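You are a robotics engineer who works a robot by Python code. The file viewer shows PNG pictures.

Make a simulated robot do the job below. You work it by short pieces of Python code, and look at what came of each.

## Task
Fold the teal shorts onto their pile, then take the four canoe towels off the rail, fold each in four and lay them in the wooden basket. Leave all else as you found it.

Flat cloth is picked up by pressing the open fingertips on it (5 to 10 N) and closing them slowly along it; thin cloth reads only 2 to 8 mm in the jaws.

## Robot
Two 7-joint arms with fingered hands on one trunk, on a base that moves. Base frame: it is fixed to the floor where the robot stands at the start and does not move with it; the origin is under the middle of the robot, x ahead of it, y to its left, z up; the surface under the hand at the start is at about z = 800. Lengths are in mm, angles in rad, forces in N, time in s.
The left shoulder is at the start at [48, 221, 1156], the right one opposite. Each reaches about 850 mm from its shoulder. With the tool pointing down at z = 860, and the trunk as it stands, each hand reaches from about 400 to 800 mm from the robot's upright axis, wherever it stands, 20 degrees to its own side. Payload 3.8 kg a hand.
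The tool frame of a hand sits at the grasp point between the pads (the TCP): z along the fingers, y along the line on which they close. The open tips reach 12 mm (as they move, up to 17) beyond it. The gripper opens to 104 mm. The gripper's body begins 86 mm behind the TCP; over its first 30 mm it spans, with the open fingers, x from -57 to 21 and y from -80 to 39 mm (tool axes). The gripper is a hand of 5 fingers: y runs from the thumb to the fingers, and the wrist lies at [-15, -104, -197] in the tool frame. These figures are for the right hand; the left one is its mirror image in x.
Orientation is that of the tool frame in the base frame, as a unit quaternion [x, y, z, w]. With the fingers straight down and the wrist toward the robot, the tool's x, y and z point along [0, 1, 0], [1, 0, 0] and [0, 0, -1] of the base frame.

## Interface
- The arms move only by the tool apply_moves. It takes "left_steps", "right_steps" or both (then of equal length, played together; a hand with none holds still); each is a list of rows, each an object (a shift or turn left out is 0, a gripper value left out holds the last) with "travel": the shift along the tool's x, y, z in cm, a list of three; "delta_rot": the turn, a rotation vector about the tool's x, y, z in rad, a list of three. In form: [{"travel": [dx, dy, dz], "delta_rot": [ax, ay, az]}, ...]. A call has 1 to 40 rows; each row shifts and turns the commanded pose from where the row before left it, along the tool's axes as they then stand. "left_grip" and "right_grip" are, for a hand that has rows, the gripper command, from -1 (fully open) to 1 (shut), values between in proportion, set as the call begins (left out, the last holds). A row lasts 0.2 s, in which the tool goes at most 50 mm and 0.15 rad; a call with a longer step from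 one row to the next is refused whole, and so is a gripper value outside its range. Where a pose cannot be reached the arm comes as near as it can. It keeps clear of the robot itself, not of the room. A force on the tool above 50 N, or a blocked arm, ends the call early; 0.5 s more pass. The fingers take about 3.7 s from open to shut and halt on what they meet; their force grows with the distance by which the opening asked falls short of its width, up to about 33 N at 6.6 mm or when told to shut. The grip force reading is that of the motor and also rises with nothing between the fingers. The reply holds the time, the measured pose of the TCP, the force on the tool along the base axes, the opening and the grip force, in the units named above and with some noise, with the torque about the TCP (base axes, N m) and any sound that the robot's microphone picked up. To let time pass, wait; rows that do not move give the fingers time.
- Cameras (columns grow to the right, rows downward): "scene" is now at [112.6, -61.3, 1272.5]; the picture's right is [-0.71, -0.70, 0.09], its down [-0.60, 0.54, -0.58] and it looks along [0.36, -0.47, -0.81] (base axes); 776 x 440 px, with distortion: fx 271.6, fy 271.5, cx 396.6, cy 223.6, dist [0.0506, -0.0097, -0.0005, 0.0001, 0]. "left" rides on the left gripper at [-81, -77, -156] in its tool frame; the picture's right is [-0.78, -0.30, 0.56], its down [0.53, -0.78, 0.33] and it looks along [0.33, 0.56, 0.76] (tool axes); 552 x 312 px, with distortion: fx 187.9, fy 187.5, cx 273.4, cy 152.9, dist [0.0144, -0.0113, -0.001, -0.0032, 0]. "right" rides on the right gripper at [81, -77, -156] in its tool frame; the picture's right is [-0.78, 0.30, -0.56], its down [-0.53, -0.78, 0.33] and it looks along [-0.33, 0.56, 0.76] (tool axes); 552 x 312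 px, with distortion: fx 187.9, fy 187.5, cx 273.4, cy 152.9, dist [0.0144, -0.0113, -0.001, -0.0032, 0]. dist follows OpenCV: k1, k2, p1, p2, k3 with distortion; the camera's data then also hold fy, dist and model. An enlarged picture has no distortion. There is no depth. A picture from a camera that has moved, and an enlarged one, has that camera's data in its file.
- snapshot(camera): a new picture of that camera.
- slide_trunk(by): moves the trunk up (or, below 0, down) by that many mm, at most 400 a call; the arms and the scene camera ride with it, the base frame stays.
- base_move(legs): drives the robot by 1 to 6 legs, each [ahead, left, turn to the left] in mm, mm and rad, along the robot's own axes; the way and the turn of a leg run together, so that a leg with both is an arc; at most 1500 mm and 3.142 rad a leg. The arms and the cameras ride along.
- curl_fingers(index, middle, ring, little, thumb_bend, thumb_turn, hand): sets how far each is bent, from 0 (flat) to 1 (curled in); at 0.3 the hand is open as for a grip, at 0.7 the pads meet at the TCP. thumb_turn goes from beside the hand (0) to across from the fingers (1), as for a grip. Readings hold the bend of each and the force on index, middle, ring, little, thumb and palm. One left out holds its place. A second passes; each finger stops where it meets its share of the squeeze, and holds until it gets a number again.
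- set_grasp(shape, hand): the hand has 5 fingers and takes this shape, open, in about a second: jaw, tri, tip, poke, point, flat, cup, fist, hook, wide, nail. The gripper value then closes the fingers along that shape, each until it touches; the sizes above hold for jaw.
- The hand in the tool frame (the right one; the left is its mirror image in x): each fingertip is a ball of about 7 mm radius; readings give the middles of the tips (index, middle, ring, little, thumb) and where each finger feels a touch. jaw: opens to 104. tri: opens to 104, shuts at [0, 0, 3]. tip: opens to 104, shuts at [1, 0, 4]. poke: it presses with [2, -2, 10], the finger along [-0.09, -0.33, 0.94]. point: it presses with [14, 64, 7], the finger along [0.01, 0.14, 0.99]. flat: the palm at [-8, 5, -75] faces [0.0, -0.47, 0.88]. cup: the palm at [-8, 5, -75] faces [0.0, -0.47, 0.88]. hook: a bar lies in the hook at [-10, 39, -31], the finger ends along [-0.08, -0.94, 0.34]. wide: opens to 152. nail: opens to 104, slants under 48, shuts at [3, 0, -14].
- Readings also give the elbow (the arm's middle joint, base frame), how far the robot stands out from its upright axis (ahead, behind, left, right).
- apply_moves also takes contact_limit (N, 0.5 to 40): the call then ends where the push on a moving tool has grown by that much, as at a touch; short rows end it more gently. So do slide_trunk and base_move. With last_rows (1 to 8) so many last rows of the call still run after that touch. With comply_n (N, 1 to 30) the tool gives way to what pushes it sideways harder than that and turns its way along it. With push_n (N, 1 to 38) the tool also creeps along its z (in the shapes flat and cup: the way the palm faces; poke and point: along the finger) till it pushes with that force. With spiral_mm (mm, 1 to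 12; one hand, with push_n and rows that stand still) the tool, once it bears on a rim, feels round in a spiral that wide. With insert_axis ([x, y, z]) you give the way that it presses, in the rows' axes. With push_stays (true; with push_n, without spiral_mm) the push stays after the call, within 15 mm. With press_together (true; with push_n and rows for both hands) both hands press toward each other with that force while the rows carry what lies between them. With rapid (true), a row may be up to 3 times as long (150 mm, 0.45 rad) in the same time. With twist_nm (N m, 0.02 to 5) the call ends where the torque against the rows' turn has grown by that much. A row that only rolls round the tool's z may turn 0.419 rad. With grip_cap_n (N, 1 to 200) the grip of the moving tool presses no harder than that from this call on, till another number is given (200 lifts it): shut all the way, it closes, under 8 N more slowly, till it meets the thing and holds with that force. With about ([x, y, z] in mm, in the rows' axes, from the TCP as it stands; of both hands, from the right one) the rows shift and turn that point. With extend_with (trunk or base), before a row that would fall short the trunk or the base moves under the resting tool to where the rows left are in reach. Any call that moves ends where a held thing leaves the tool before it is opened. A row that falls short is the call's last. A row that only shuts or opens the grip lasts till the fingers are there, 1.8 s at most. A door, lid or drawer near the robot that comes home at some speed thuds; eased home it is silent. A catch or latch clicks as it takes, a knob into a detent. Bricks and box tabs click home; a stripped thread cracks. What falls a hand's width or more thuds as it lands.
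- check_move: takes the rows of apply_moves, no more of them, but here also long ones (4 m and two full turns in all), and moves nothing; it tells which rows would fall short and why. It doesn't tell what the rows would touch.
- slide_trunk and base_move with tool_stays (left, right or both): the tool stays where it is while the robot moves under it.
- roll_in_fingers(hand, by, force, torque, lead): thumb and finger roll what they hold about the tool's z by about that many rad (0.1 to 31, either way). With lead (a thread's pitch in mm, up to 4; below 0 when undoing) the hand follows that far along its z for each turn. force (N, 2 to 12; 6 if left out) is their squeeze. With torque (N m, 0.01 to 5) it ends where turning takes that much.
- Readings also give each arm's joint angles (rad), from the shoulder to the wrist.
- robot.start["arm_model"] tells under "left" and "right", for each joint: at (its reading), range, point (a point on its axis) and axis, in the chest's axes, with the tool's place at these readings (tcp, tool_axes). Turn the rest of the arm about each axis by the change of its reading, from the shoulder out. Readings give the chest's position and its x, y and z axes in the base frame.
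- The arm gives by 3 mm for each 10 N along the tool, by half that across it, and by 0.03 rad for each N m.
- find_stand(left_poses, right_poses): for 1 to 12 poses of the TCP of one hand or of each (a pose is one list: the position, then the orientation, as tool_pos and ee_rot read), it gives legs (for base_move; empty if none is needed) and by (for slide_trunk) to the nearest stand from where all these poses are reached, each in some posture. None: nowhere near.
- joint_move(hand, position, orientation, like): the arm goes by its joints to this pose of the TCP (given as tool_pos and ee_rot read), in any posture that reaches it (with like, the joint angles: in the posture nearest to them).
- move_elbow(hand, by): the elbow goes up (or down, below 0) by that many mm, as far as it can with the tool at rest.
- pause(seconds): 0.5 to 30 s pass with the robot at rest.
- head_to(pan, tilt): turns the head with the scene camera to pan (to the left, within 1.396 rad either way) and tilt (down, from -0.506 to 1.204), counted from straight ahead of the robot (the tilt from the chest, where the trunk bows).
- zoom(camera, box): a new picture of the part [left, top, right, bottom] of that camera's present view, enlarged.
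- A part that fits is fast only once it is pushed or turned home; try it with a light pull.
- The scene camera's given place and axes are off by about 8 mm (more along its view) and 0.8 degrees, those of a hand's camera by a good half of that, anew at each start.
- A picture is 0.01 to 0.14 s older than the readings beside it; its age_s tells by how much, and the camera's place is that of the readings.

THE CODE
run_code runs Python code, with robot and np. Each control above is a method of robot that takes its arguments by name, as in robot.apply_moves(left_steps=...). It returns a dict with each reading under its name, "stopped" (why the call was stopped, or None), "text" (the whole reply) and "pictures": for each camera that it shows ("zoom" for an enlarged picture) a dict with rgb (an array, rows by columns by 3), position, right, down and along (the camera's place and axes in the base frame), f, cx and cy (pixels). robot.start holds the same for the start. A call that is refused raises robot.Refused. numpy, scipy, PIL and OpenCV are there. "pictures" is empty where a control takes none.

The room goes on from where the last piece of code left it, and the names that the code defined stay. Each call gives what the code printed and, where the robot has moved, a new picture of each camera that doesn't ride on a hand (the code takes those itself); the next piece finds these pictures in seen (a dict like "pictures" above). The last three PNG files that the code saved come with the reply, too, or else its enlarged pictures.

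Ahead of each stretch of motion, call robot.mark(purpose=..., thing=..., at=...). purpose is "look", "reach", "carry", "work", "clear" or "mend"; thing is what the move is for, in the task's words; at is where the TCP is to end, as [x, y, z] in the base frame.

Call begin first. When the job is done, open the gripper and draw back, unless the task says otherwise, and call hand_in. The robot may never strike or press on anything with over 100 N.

Request:
begin()

```text
The code runs in /workdir/runs/start0.
time: 0.0
left_tool_pos: [489.1, -80.4, 1017.5]
left_ee_rot: [0.708, 0.707, -0.003, -0.001]
left_wrist_force: [0.0, 0.0, 0.0]
left_moment: [0.0, 0.0, 0.0]
left_opening: 103.7
left_gripper_force: 0.1
left_shape: jaw
left_bend: [0.3, 0.3, 0.3, 0.3, 0.3, 0.97]
left_finger forces: [0.0, 0.1, 0.1, 0.0, 0.0, 0.0]
left_fingertips: [[-5.6, 57.4, 2.7], [11.6, 59.5, 4.4], [28.4, 59.8, 0.6], [43.5, 57.0, -19.1], [0.3, -59.7, 2.4]]
left_joint angles: [1.641, 0.209, -1.346, 1.737, 0.901, -1.71, 1.398]
left_elbow: [339.1, 254.1, 1145.1]
right_tool_pos: [354.0, -404.2, 920.4]
right_ee_rot: [0.708, 0.706, -0.001, -0.004]
right_wrist_force: [0.0, 0.0, 0.0]
right_moment: [0.0, 0.0, 0.0]
right_opening: 103.7
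right_gripper_force: 0.0
right_shape: jaw
right_bend: [0.3, 0.3, 0.3, 0.3, 0.3, 0.97]
right_finger forces: [0.1, 0.1, 0.0, 0.1, 0.0, 0.0]
right_fingertips: [[6.1, 58.7, 2.8], [-11.2, 58.4, 3.3], [-27.9, 58.3, -0.3], [-43.2, 57.7, -19.0], [0.1, -59.3, 1.9]]
right_joint angles: [0.36, 2.395, -0.817, 2.382, 1.129, -0.148, 0.983]
right_elbow: [22.1, -435.1, 1355.0]
trunk travel left (down, up): [-234.0, 223.0]
robot x, y, heading: [0.8, -0.5, -0.001]
stands out: [570.0, 320.0, 310.0, 500.0]
chest position: [8.1, -0.5, 1161.4]
chest axes: [[0.9914, 0.0, -0.1309], [0.0, 1.0, 0.0001], [0.1309, -0.0001, 0.9914]]
head pan, tilt: [-0.803, 0.852]
at 0 s; pictures: scene
```

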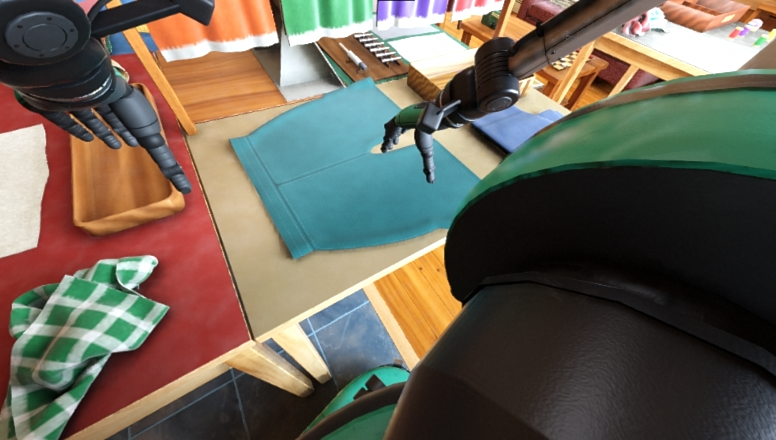

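```python
import numpy as np, cv2, json
from PIL import Image
print(robot.start.keys())
print(robot.start['arm_model'])
def save(p,name,scale=1):
    im=Image.fromarray(p['rgb'])
    if scale!=1: im=im.resize((int(im.width*scale),int(im.height*scale)),Image.LANCZOS)
    im.save(name)
P={}
for c in ['scene','left','right']:
    r=robot.snapshot(camera=c)
    P[c]=r['pictures'][c]
    print({k:v for k,v in P[c].items() if k!='rgb'})
    save(P[c],c+'.png',2)
print(r['text'])
```

```text
dict_keys(['stopped', 'text', 'time', 'left_tool_pos', 'left_ee_rot', 'left_wrist_force', 'left_moment', 'left_opening', 'left_gripper_force', 'left_shape', 'left_bend', 'left_finger forces', 'left_fingertips', 'left_joint angles', 'left_elbow', 'right_tool_pos', 'right_ee_rot', 'right_wrist_force', 'right_moment', 'right_opening', 'right_gripper_force', 'right_shape', 'right_bend', 'right_finger forces', 'right_fingertips', 'right_joint angles', 'right_elbow', 'trunk travel left (down, up)', 'robot x, y, heading', 'stands out', 'chest position', 'chest axes', 'head pan, tilt', 'pictures', 'arm_model'])
{'left': {'at': [1.64131, 0.20926, -1.34652, 1.73643, 0.90024, -1.71095, 1.39801], 'range': [[-1.15192, 2.96706], [-0.40143, 2.56563], [-2.56563, 2.56563], [0.03491, 2.51327], [-2.86234, 2.86234], [-2.00713, 2.00713], [-3.00197, 3.00197]], 'point': [[39.7, 152.2, 0.2], [39.7, 221.2, 0.2], [125.2, 239.4, 6.3], [330.2, 253.7, 27.4], [362.0, 152.8, 53.8], [367.0, -64.7, 103.2], [405.4, -64.8, 63.8]], 'axis': [[0.0, -1.0, 0.0001], [-0.0707, 0.0001, 0.9975], [-0.9757, -0.2077, -0.0691], [0.115, -0.2177, -0.9692], [-0.0228, 0.9749, -0.2216], [-0.7066, -0.1725, -0.6862], [-0.6971, 0.0034, 0.7169]], 'slides': [False, False, False, False, False, False, False], 'tcp': [495.3, -80.4, -79.3], 'tool_axes':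 [[0.002, 1.0, -0.0029], [0.9921, -0.0016, 0.1253], [0.1253, -0.0031, -0.9921]]}, 'right': {'at': [0.35936, 2.39424, -0.81769, 2.38237, 1.12993, -0.14888, 0.9821], 'range': [[-1.15192, 2.96706], [-0.40143, 2.56563], [-2.56563, 2.56563], [0.03491, 2.51327], [-2.86234, 2.86234], [-2.00713, 2.00713], [-3.00197, 3.00197]], 'point': [[39.7, -152.0, 0.2], [39.7, -221.0, 0.3], [17.1, -280.5, 60.4], [-11.5, -435.3, 194.2], [79.2, -447.5, 134.9], [246.0, -419.7, -10.5], [284.3, -419.6, -49.9]], 'axis': [[0.0, -1.0, 0.0001], [-0.9361, 0.0, -0.3519], [-0.2581, -0.6796, 0.6867], [0.5193, 0.5017, 0.6918], [0.748, 0.1246, -0.6519], [0.5954, -0.56, 0.5761], [0.6962, 0.0018, -0.7178]], 'slides': [False, False, False, False, False, False, False], 'tcp': [374.2, -404.1, -193.1], 'tool_axes': [[0.0029, 1.0, 0.0053], [0.9923, -0.0036, 0.124], [0.1241, 0.0049, -0.9923]]}}
{'position': array([ 112.6,  -61.3, 1272.5]), 'right': array([-0.7127, -0.6952,  0.094 ]), 'down': array([-0.6046,  0.5407, -0.5849]), 'along': array([ 0.3558, -0.4737, -0.8056]), 'f': 271.6, 'cx': 396.6, 'cy': 223.6, 'fy': 271.5, 'dist': array([ 0.0506, -0.0097, -0.0005,  0.0001,  0.    ]), 'model': 'radial', 'age_s': 0.049}
{'position': array([ 412.5, -161.9, 1173.5]), 'right': array([-0.3009, -0.7768, -0.5532]), 'down': array([-0.7777,  0.5356, -0.329 ]), 'along': array([ 0.5519,  0.3312, -0.7653]), 'f': 187.9, 'cx': 273.4, 'cy': 152.9, 'fy': 187.5, 'dist': array([ 0.0144, -0.0113, -0.001 , -0.0032,  0.    ]), 'model': 'radial', 'age_s': 0.036}
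{'position': array([ 278.9, -322.7, 1077.4]), 'right': array([ 0.2971, -0.7804,  0.5503]), 'down': array([-0.7814, -0.53  , -0.3295]), 'along': array([ 0.5488, -0.3321, -0.7672]), 'f': 187.9, 'cx': 273.4, 'cy': 152.9, 'fy': 187.5, 'dist': array([ 0.0144, -0.0113, -0.001 , -0.0032,  0.    ]), 'model': 'radial', 'age_s': 0.037}
taken
at 0 s; pictures: scene.png, left.png, right.png
```

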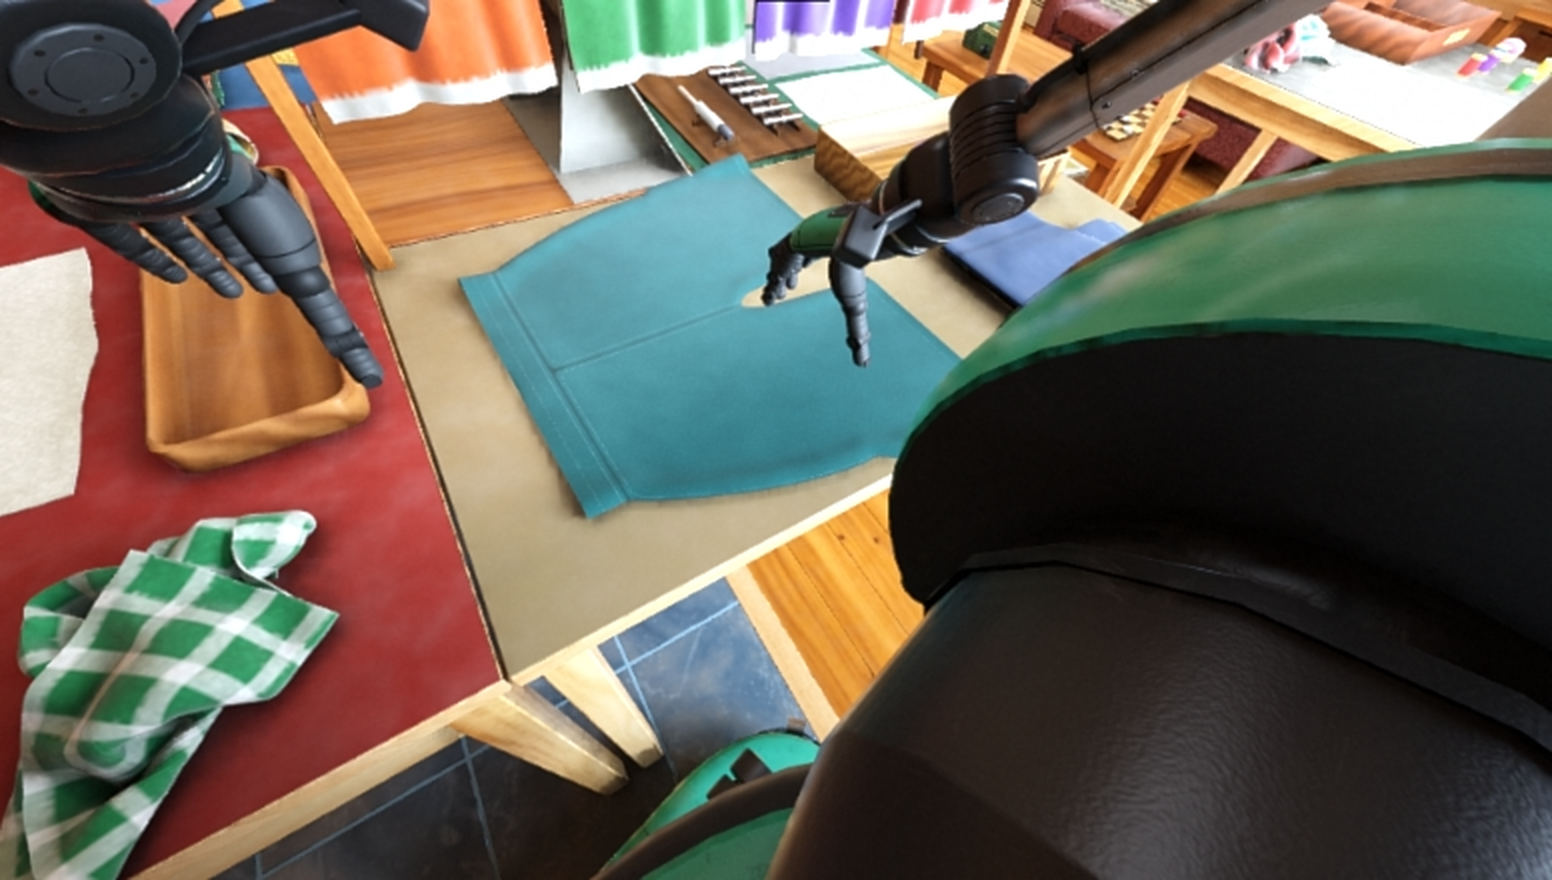

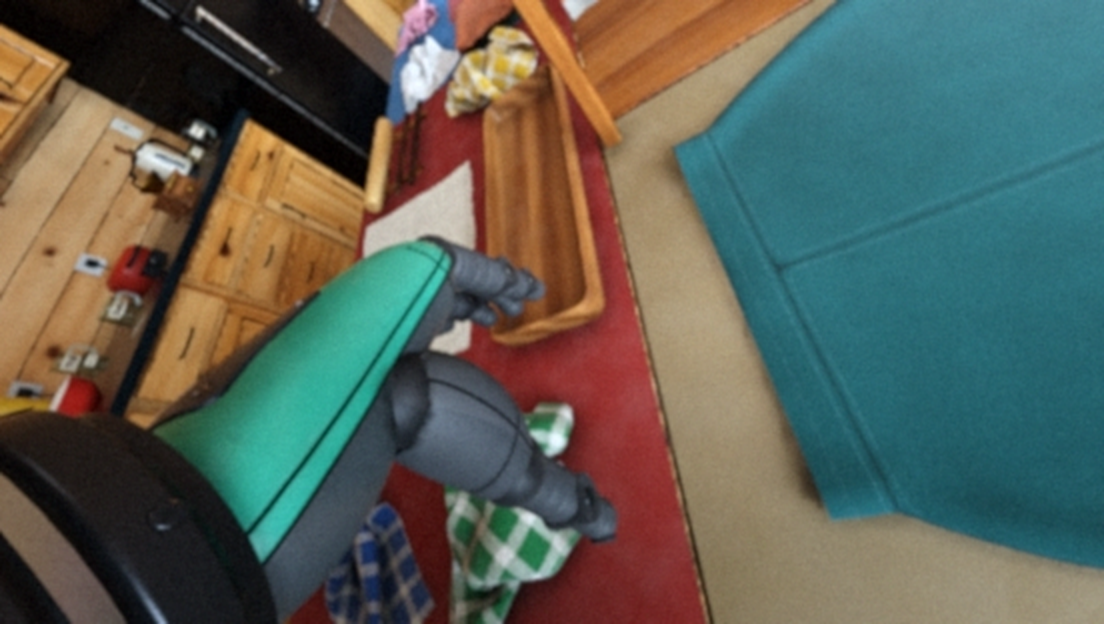

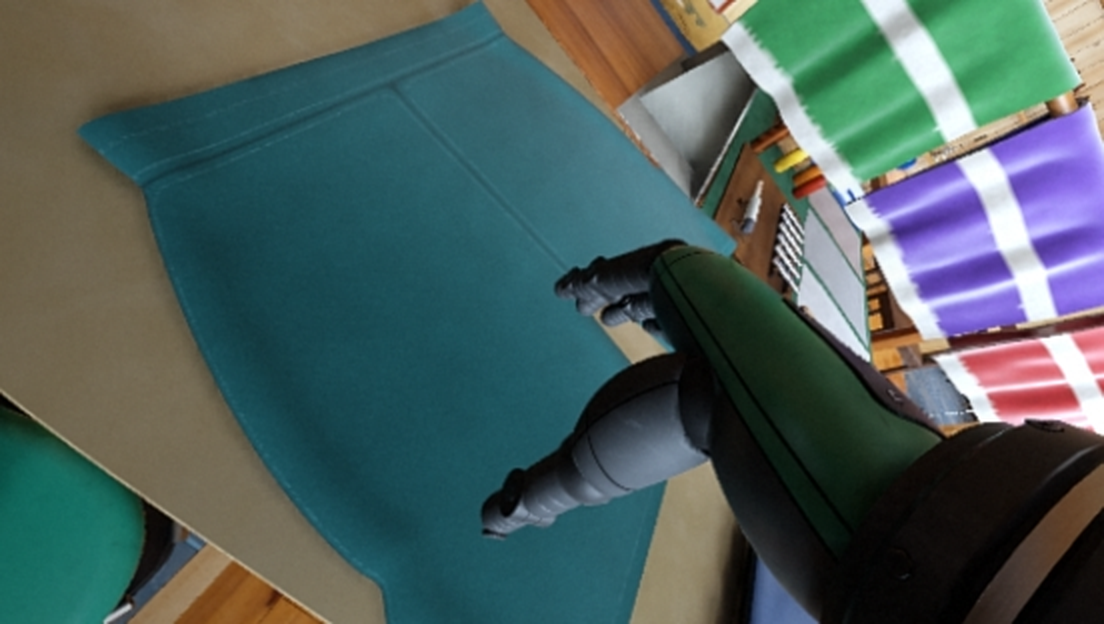

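```python
import pickle
ALL={'s0':P['scene'],'l0':P['left'],'r0':P['right']}
robot.mark(purpose="look",thing="rail with the canoe towels",at=[354,-404,920])
r=robot.head_to(pan=-0.55,tilt=0.35)
print(r['text'])
p=robot.snapshot(camera='scene')['pictures']['scene']
ALL['s1']=p
print({k:v for k,v in p.items() if k!='rgb'})
save(p,'a.png',2)
```

```text
time: 1.3
left_tool_pos: [489.1, -80.5, 1017.5]
left_ee_rot: [0.708, 0.707, -0.003, -0.001]
left_wrist_force: [0.0, 0.0, 0.0]
left_moment: [0.0, -0.01, 0.0]
left_opening: 103.7
left_gripper_force: 0.1
left_shape: jaw
left_bend: [0.3, 0.3, 0.3, 0.3, 0.3, 0.97]
left_finger forces: [0.0, 0.1, 0.1, 0.0, 0.1, 0.1]
left_fingertips: [[-5.6, 57.4, 2.7], [11.6, 59.5, 4.4], [28.4, 59.8, 0.6], [43.5, 57.0, -19.1], [0.3, -59.7, 2.4]]
left_joint angles: [1.641, 0.209, -1.346, 1.737, 0.901, -1.71, 1.398]
left_elbow: [339.1, 254.1, 1145.1]
right_tool_pos: [354.0, -404.2, 920.4]
right_ee_rot: [0.708, 0.706, -0.001, -0.004]
right_wrist_force: [-0.1, 0.0, 0.1]
right_moment: [0.0, 0.0, 0.0]
right_opening: 103.7
right_gripper_force: 0.1
right_shape: jaw
right_bend: [0.3, 0.3, 0.3, 0.3, 0.3, 0.97]
right_finger forces: [0.1, 0.0, 0.0, 0.0, 0.0, 0.0]
right_fingertips: [[6.1, 58.7, 2.8], [-11.2, 58.4, 3.3], [-27.9, 58.3, -0.3], [-43.2, 57.7, -19.0], [0.1, -59.3, 1.9]]
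right_joint angles: [0.36, 2.395, -0.817, 2.382, 1.129, -0.148, 0.983]
right_elbow: [22.1, -435.1, 1355.0]
trunk travel left (down, up): [-234.0, 223.0]
robot x, y, heading: [0.8, -0.5, -0.001]
stands out: [570.0, 320.0, 310.0, 500.0]
chest position: [8.1, -0.5, 1161.3]
chest axes: [[0.9914, 0.0, -0.1309], [0.0, 1.0, 0.0001], [0.1309, -0.0001, 0.9914]]
head pan, tilt: [-0.552, 0.351]
{'position': array([ 147.2,  -54.1, 1316.3]), 'right': array([-0.5198, -0.8515,  0.0685]), 'down': array([-0.4134,  0.1805, -0.8925]), 'along': array([ 0.7476, -0.4923, -0.4458]), 'f': 271.6, 'cx': 396.6, 'cy': 223.6, 'fy': 271.5, 'dist': array([ 0.0506, -0.0097, -0.0005,  0.0001,  0.    ]), 'model': 'radial', 'age_s': 0.046}
at 1 s; pictures: scene, a.png
```

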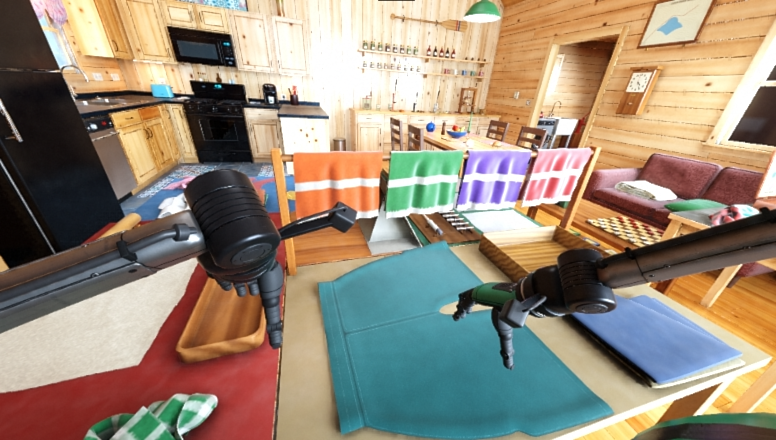

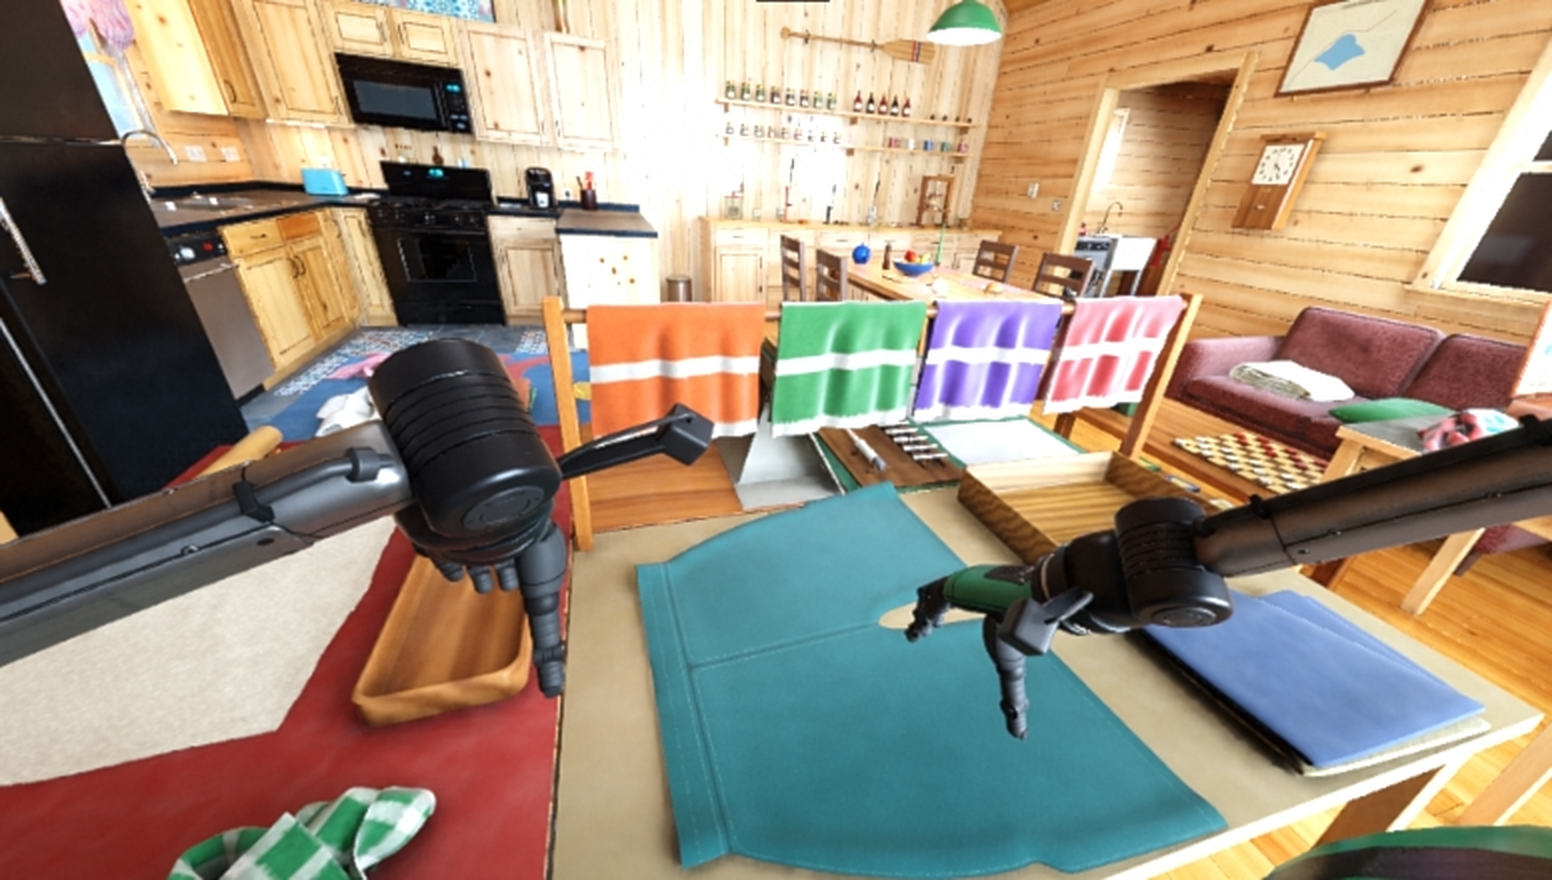

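```python
from scipy.spatial.transform import Rotation as Rot
def Kd(p):
    K=np.array([[p['f'],0,p['cx']],[0,p.get('fy',p['f']),p['cy']],[0,0,1.]])
    d=np.array(p.get('dist',np.zeros(5)),float) if p.get('dist') is not None else np.zeros(5)
    return K,d
def Rc(p):
    return np.stack([p['right'],p['down'],p['along']],1)
def ray(p,u,v):
    K,d=Kd(p)
    n=cv2.undistortPointsIter(np.array([[[u,v]]],float),K,d,None,None,(cv2.TERM_CRITERIA_COUNT|cv2.TERM_CRITERIA_EPS,50,1e-9))[0,0]
    w=Rc(p)@np.array([n[0],n[1],1.]); return w/np.linalg.norm(w)
def onz(p,u,v,z=800):
    w=ray(p,u,v); o=np.array(p['position'],float); return o+w*(z-o[2])/w[2]
def proj(p,X):
    X=np.atleast_2d(np.array(X,float)); K,d=Kd(p)
    c=(X-np.array(p['position']))@Rc(p)
    x=c[:,0]/c[:,2]; y=c[:,1]/c[:,2]; r2=x*x+y*y
    k=1+d[0]*r2+d[1]*r2**2+d[4]*r2**3
    xd=x*k+2*d[2]*x*y+d[3]*(r2+2*x*x); yd=y*k+d[2]*(r2+2*y*y)+2*d[3]*x*y
    uv=np.stack([K[0,0]*xd+K[0,2],K[1,1]*yd+K[1,2]],1)
    uv[(c[:,2]<=1)|(r2>4.0)]=-1e4
    return uv
def tri(obs):
    A=np.zeros((3,3));b=np.zeros(3)
    for p,u,v in obs:
        w=ray(p,u,v);M=np.eye(3)-np.outer(w,w);A+=M;b+=M@np.array(p['position'])
    X=np.linalg.solve(A,b)
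    return X,[float(np.linalg.norm(np.cross(X-p['position'],ray(p,u,v)))) for p,u,v in obs]
def topview(p,z=800,xr=(0,1000),yr=(-1200,200),s=1.0,grid=100):
    W=int((yr[1]-yr[0])*s);H=int((xr[1]-xr[0])*s)
    yy=yr[1]-(np.arange(W)+.5)/s; xx=xr[1]-(np.arange(H)+.5)/s
    Y,X=np.meshgrid(yy,xx)
    uv=proj(p,np.stack([X.ravel(),Y.ravel(),np.full(X.size,z)],1)).astype(np.float32)
    im=cv2.remap(p['rgb'],uv[:,0].reshape(H,W),uv[:,1].reshape(H,W),cv2.INTER_CUBIC)
    im=np.ascontiguousarray(im)
    if grid:
        ov=im.copy()
        for x in range(int(np.ceil(xr[0]/grid))*grid,int(xr[1])+1,grid):
            v=int((xr[1]-x)*s);cv2.line(ov,(0,v),(W,v),(255,255,255),1)
        for y in range(int(np.ceil(yr[0]/grid))*grid,int(yr[1])+1,grid):
            u=int((yr[1]-y)*s);cv2.line(ov,(u,0),(u,H),(255,255,255),1)
        im=cv2.addWeighted(ov,0.35,im,0.65,0)
        for x in range(int(np.ceil(xr[0]/grid))*grid,int(xr[1])+1,grid):
            v=int((xr[1]-x)*s);cv2.putText(im,str(x),(2,v-2),0,0.45,(255,255,0),1)
        for y in range(int(np.ceil(yr[0]/grid))*grid,int(yr[1])+1,grid):
            u=int((yr[1]-y)*s);cv2.putText(im,str(y),(u+2,12),0,0.45,(255,255,0),1)
    return im
def sv(im,name): Image.fromarray(im).save(name)
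sv(topview(ALL['s1'],xr=(-100,1000),yr=(-1300,200)),'a.png')
z=robot.zoom(camera='scene',box=[460,200,776,400])['pictures']['zoom']; ALL['z1']=z; print(z['rgb'].shape,{k:v for k,v in z.items() if k!='rgb'}); save(z,'b.png',2)
z=robot.zoom(camera='scene',box=[260,120,620,290])['pictures']['zoom']; ALL['z2']=z; save(z,'c.png',2)
```

```text
(443, 776, 3) {'position': array([ 147.2,  -54.1, 1316.3]), 'right': array([-0.5198, -0.8515,  0.0685]), 'down': array([-0.4134,  0.1805, -0.8925]), 'along': array([ 0.7476, -0.4923, -0.4458]), 'f': 611.6, 'cx': -81.9, 'cy': 52.9, 'age_s': 0.046}
at 1 s; pictures: a.png, b.png, c.png
```

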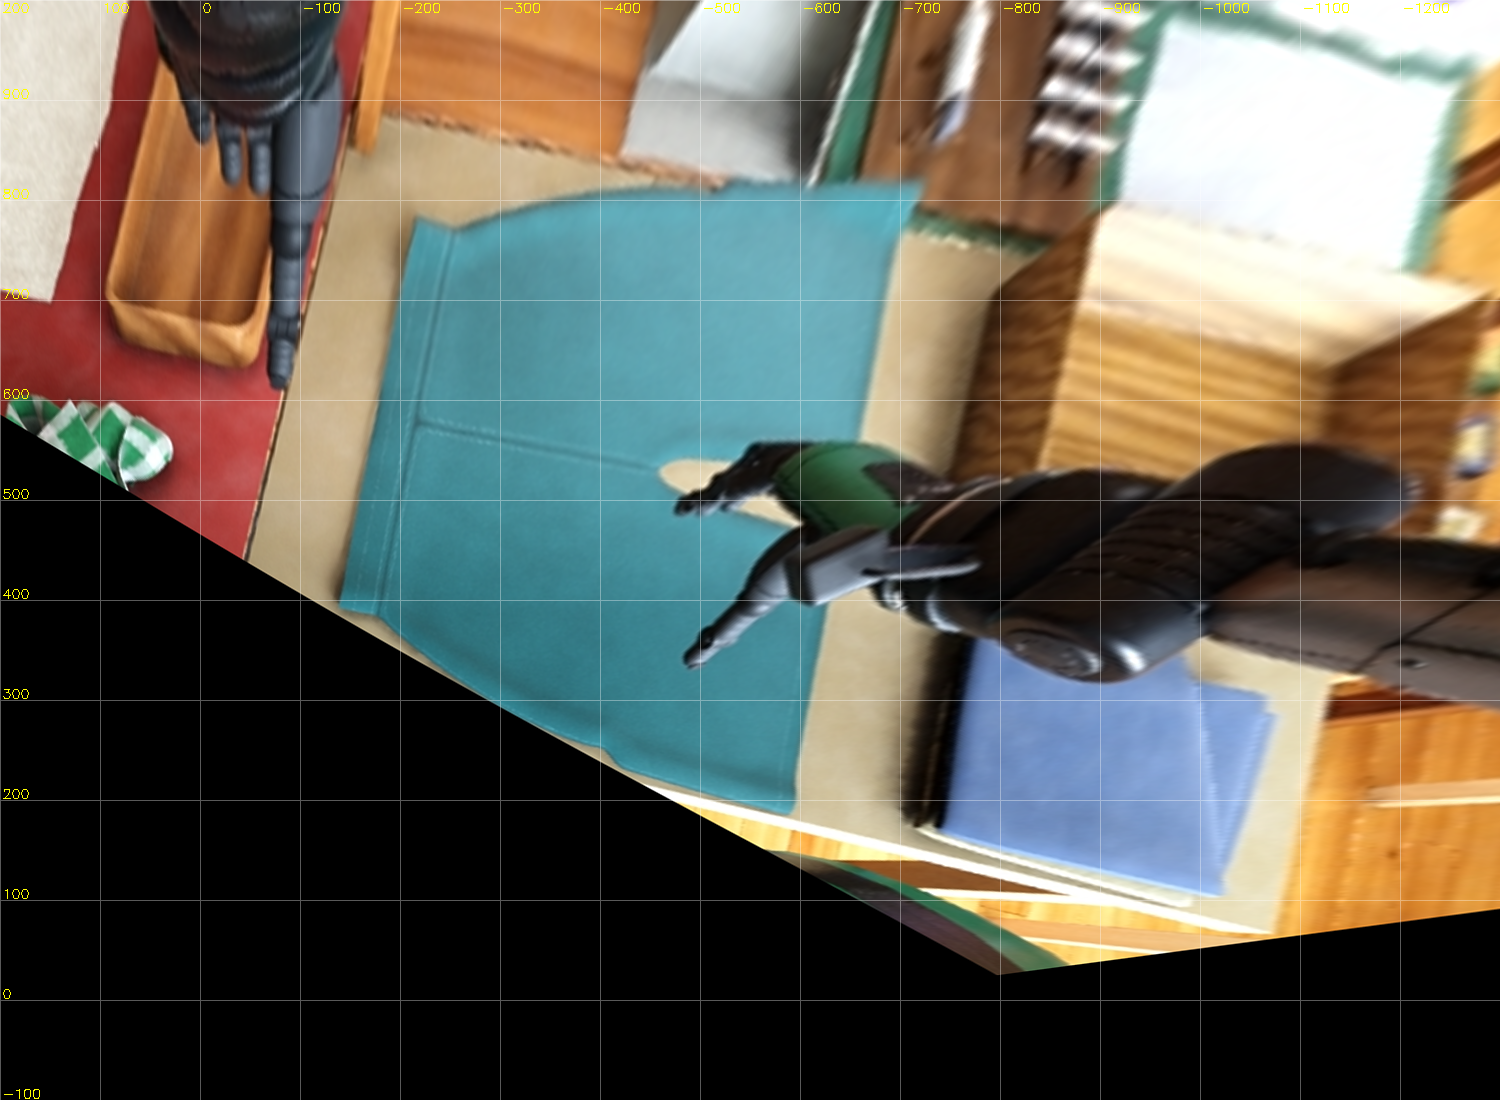

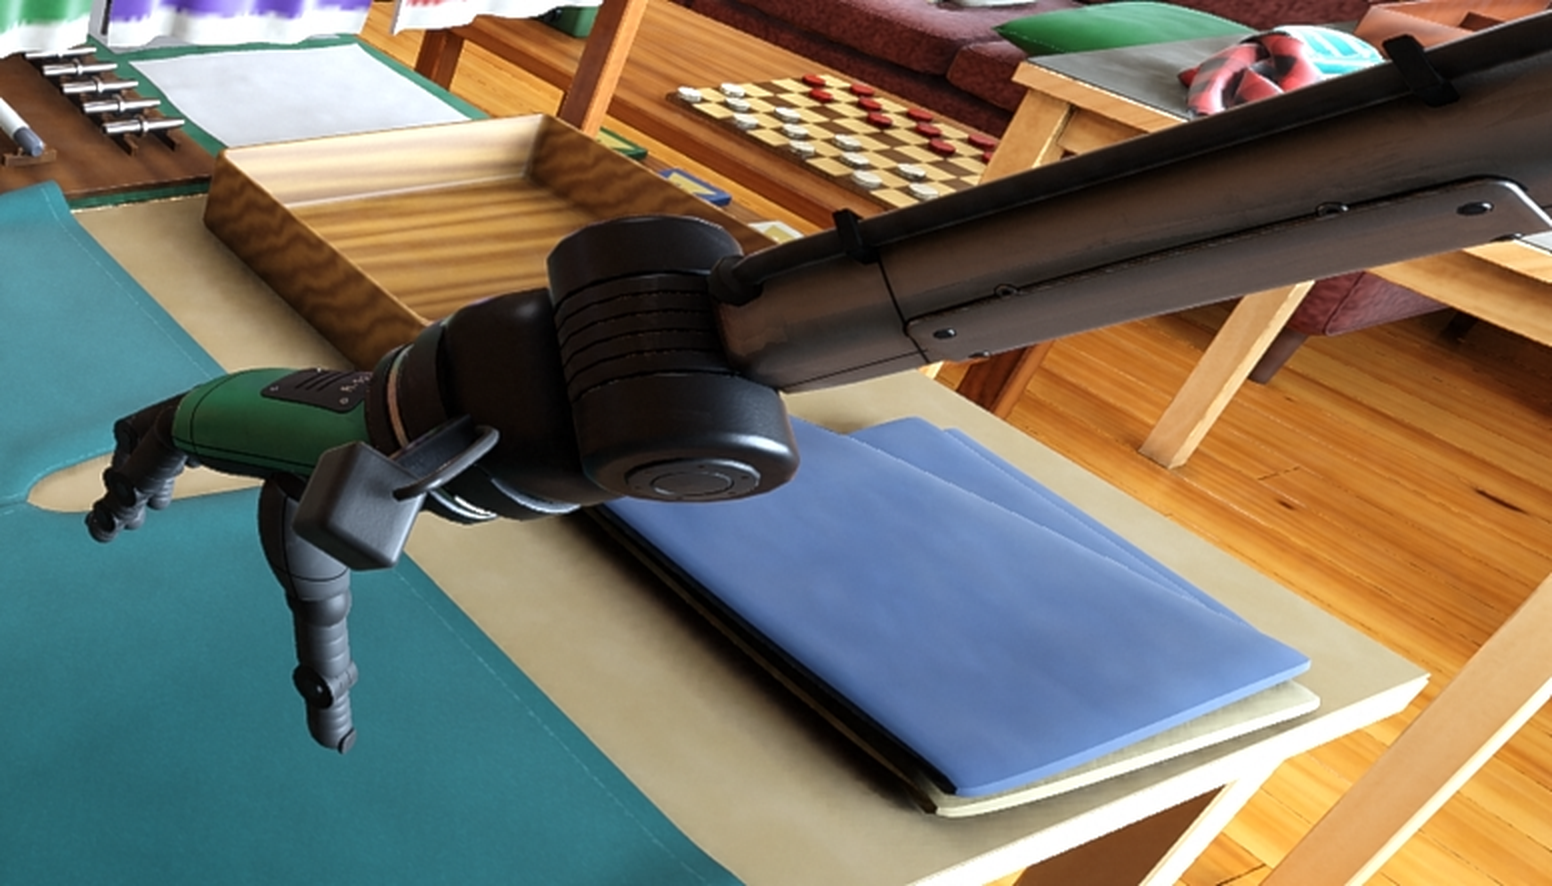

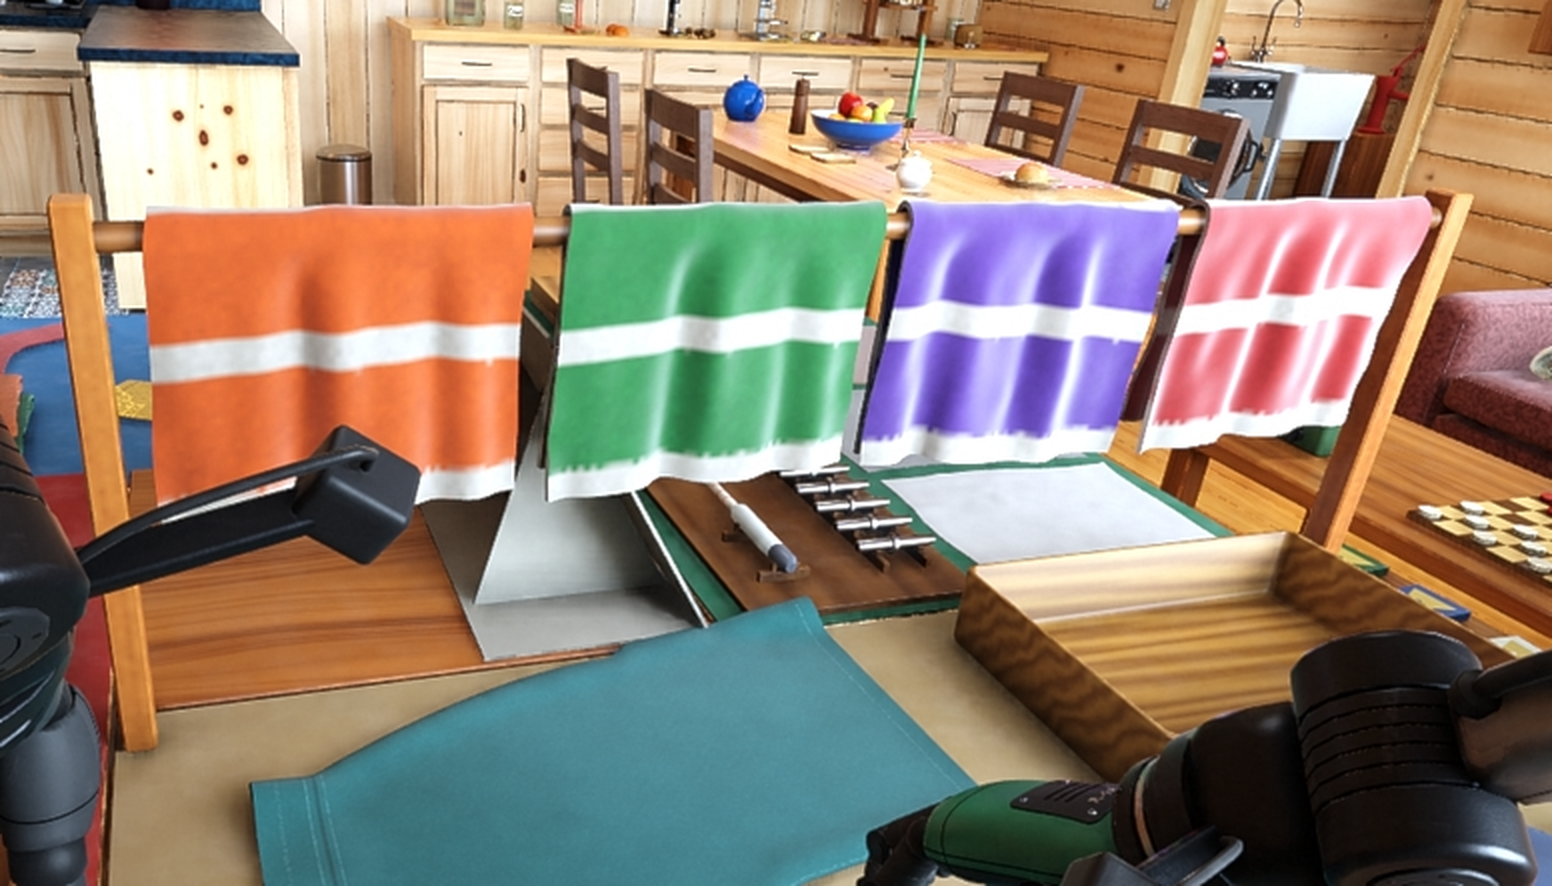

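```python
def o2(k,u,v,s=2): return (ALL[k],(u+.5)/s-.5,(v+.5)/s-.5)
np.set_printoptions(precision=1,suppress=True,linewidth=160)
F={'waist far':[o2('s0',459,279),o2('l0',675,147),o2('r0',482,1),o2('s1',637,565)],
'waist near':[o2('s0',589,518),o2('l0',831,518),o2('r0',79,129),o2('s1',683,868)],
'junction':[o2('s0',557,370),o2('l0',780,267),o2('r0',393,86),o2('s1',690,667)],
'far hem':[o2('s0',742,154),o2('r0',737,248),o2('s1',891,482)],
'post foot':[o2('s0',385,270),o2('l0',613,146),o2('s1',586,550)],
'green BL':[o2('s0',577,92),o2('r0',722,38),o2('s1',775,437)],
'purple BL':[o2('s0',752,59),o2('r0',845,207),o2('s1',915,420)],
'purple BR':[o2('s0',890,40),o2('r0',948,349),o2('s1',1032,413)],
'red BL':[o2('s0',903,42),o2('r0',934,357),o2('s1',1044,414)],
'green TR':[o2('r0',1082,85),o2('s1',926,303)],
'purple TL':[o2('r0',1090,103),o2('s1',936,303)],
}
for k,v in F.items():
    X,e=tri(v); print(k,X,np.array(e), [onz(*o)[:2] for o in v])
print('front edge')
for o in [o2('s0',508,679),o2('s0',890,472),o2('s1',1541,713),o2('s1',1070,877),o2('r0',0,388),o2('r0',330,622)]:
    print(onz(*o))
print('left edge')
for o in [o2('s0',508,679),o2('s0',370,270),o2('l0',712,620),o2('l0',607,160)]:
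    print(onz(*o))
```

```text
waist far [ 764.8 -219.9  813.8] [11.6 14.6  7.7  5.6] [array([ 781.9, -212.2]), array([ 769.9, -235.3]), array([ 805.5, -216. ]), array([ 781.9, -218.6])]
waist near [ 386.6 -140.8  812.1] [ 7.  10.6  4.4  3.5] [array([ 393.6, -135.6]), array([ 380.6, -149.7]), array([ 396.3, -132.8]), array([ 392.9, -139.3])]
junction [ 570.3 -221.8  807.6] [ 7.7 11.9  5.6  6.3] [array([ 576.1, -216.2]), array([ 567.7, -233.7]), array([ 585.7, -220.9]), array([ 577.7, -217.9])]
far hem [ 865.7 -775.8  761.6] [7.5 7.6 4.1] [array([ 812.8, -716.1]), array([ 798.6, -731. ]), array([ 809.7, -721.5])]
post foot [ 889.7 -170.8  767.2] [10.5 11.8  2. ] [array([ 846.6, -155.3]), array([ 842.3, -179. ]), array([ 848.5, -163.8])]
green BL [ 813.1 -451.1  951.7] [11.8 10.9  5.9] [array([1139.5, -614.1]), array([1529.1, -642.2]), array([1074.9, -613.5])]
purple BL [ 763.4 -704.6  955.6] [13.2 12.6  2.5] [array([1086.6, -997.3]), array([ 1410.4, -1249.8]), array([1022.3, -980.5])]
purple BR [ 639.8 -855.8  985.3] [12.3 20.9  9. ] [array([  994.5, -1353.9]), array([ 1291.9, -1928.2]), array([  933.7, -1308.5])]
red BL [ 686.7 -957.8  951.1] [10.1 13.3  3.3] [array([  970. , -1372.6]), array([ 1140.6, -1717.7]), array([  916.1, -1333.5])]
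green TR [ 755.7 -689.7 1157.8] [11.1 11.1] [array([-1268.2,   911.2]), array([ 2103.2, -2049.7])]
purple TL [ 751.  -707.5 1157.6] [11.9 11.9] [array([-1254.3,   974.9]), array([ 2089.2, -2103.1])]
front edge
[315.1 -13.6 800. ]
[ 230.1 -393.2  800. ]
[   68.5 -1070.2   800. ]
[ 230.2 -418.7  800. ]
[ 268.4 -205.5  800. ]
[ 222.4 -390.1  800. ]
left edge
[315.1 -13.6 800. ]
[ 856.1 -142.5  800. ]
[344.9 -34.9 800. ]
[ 827.9 -162.3  800. ]
at 1 s; pictures: none, as the robot has not moved
```

```python
TH=-0.2305; O=np.array([315.,-14.,0])
RT=Rot.from_euler('z',TH).as_matrix()
def T2B(p): return O+RT@np.array(p,float)
def B2T(p): return RT.T@(np.array(p,float)-O)
print('leg foot',B2T(onz(*o2('s0',650,765),z=0)),B2T(onz(*o2('s0',615,792),z=0)))
for z_ in (100,200,300,400): print('base',z_,onz(*o2('s0',730,745),z=z_),onz(*o2('s0',790,732),z=z_),onz(*o2('s0',640,830),z=z_))
z=robot.zoom(camera='scene',box=[370,200,500,274])['pictures']['zoom']; ALL['z3']=z; save(z,'a.png',2)
z=robot.zoom(camera='right',box=[300,0,552,190])['pictures']['zoom']; ALL['z4']=z; save(z,'b.png',2)
z=robot.zoom(camera='scene',box=[450,138,610,228])['pictures']['zoom']; ALL['z5']=z; save(z,'c.png',2)
def quat_T(Rm): return Rot.from_matrix(RT@Rm).as_quat()
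R0=np.array([[0,1,0],[1,0,0],[0,0,-1.]]).T
for xr in (500,550,600):
    r=robot.find_stand(left_poses=[list(T2B([480,-110,810]))+list(quat_T(R0)),list(T2B([120,-120,810]))+list(quat_T(R0))],right_poses=[list(T2B([xr,-555,810]))+list(quat_T(R0)),list(T2B([60,-565,810]))+list(quat_T(R0))])
    print(r['text'])
```

```text
leg foot [ 15.4 -25.4   0. ] [ 9.9 47.3  0. ]
base 100 [ 228.2 -166.1  100. ] [ 163.2 -261.5  100. ] [242.7  24.5 100. ]
base 200 [ 218.4 -157.2  200. ] [ 158.9 -244.4  200. ] [231.6  17.2 200. ]
base 300 [ 208.5 -148.2  300. ] [ 154.6 -227.3  300. ] [220.5   9.9 300. ]
base 400 [ 198.7 -139.3  400. ] [ 150.2 -210.2  400. ] [209.4   2.5 400. ]
legs: None
by: None
legs: None
by: None
legs: None
by: None
at 1 s; pictures: scene, a.png, b.png, c.png
```

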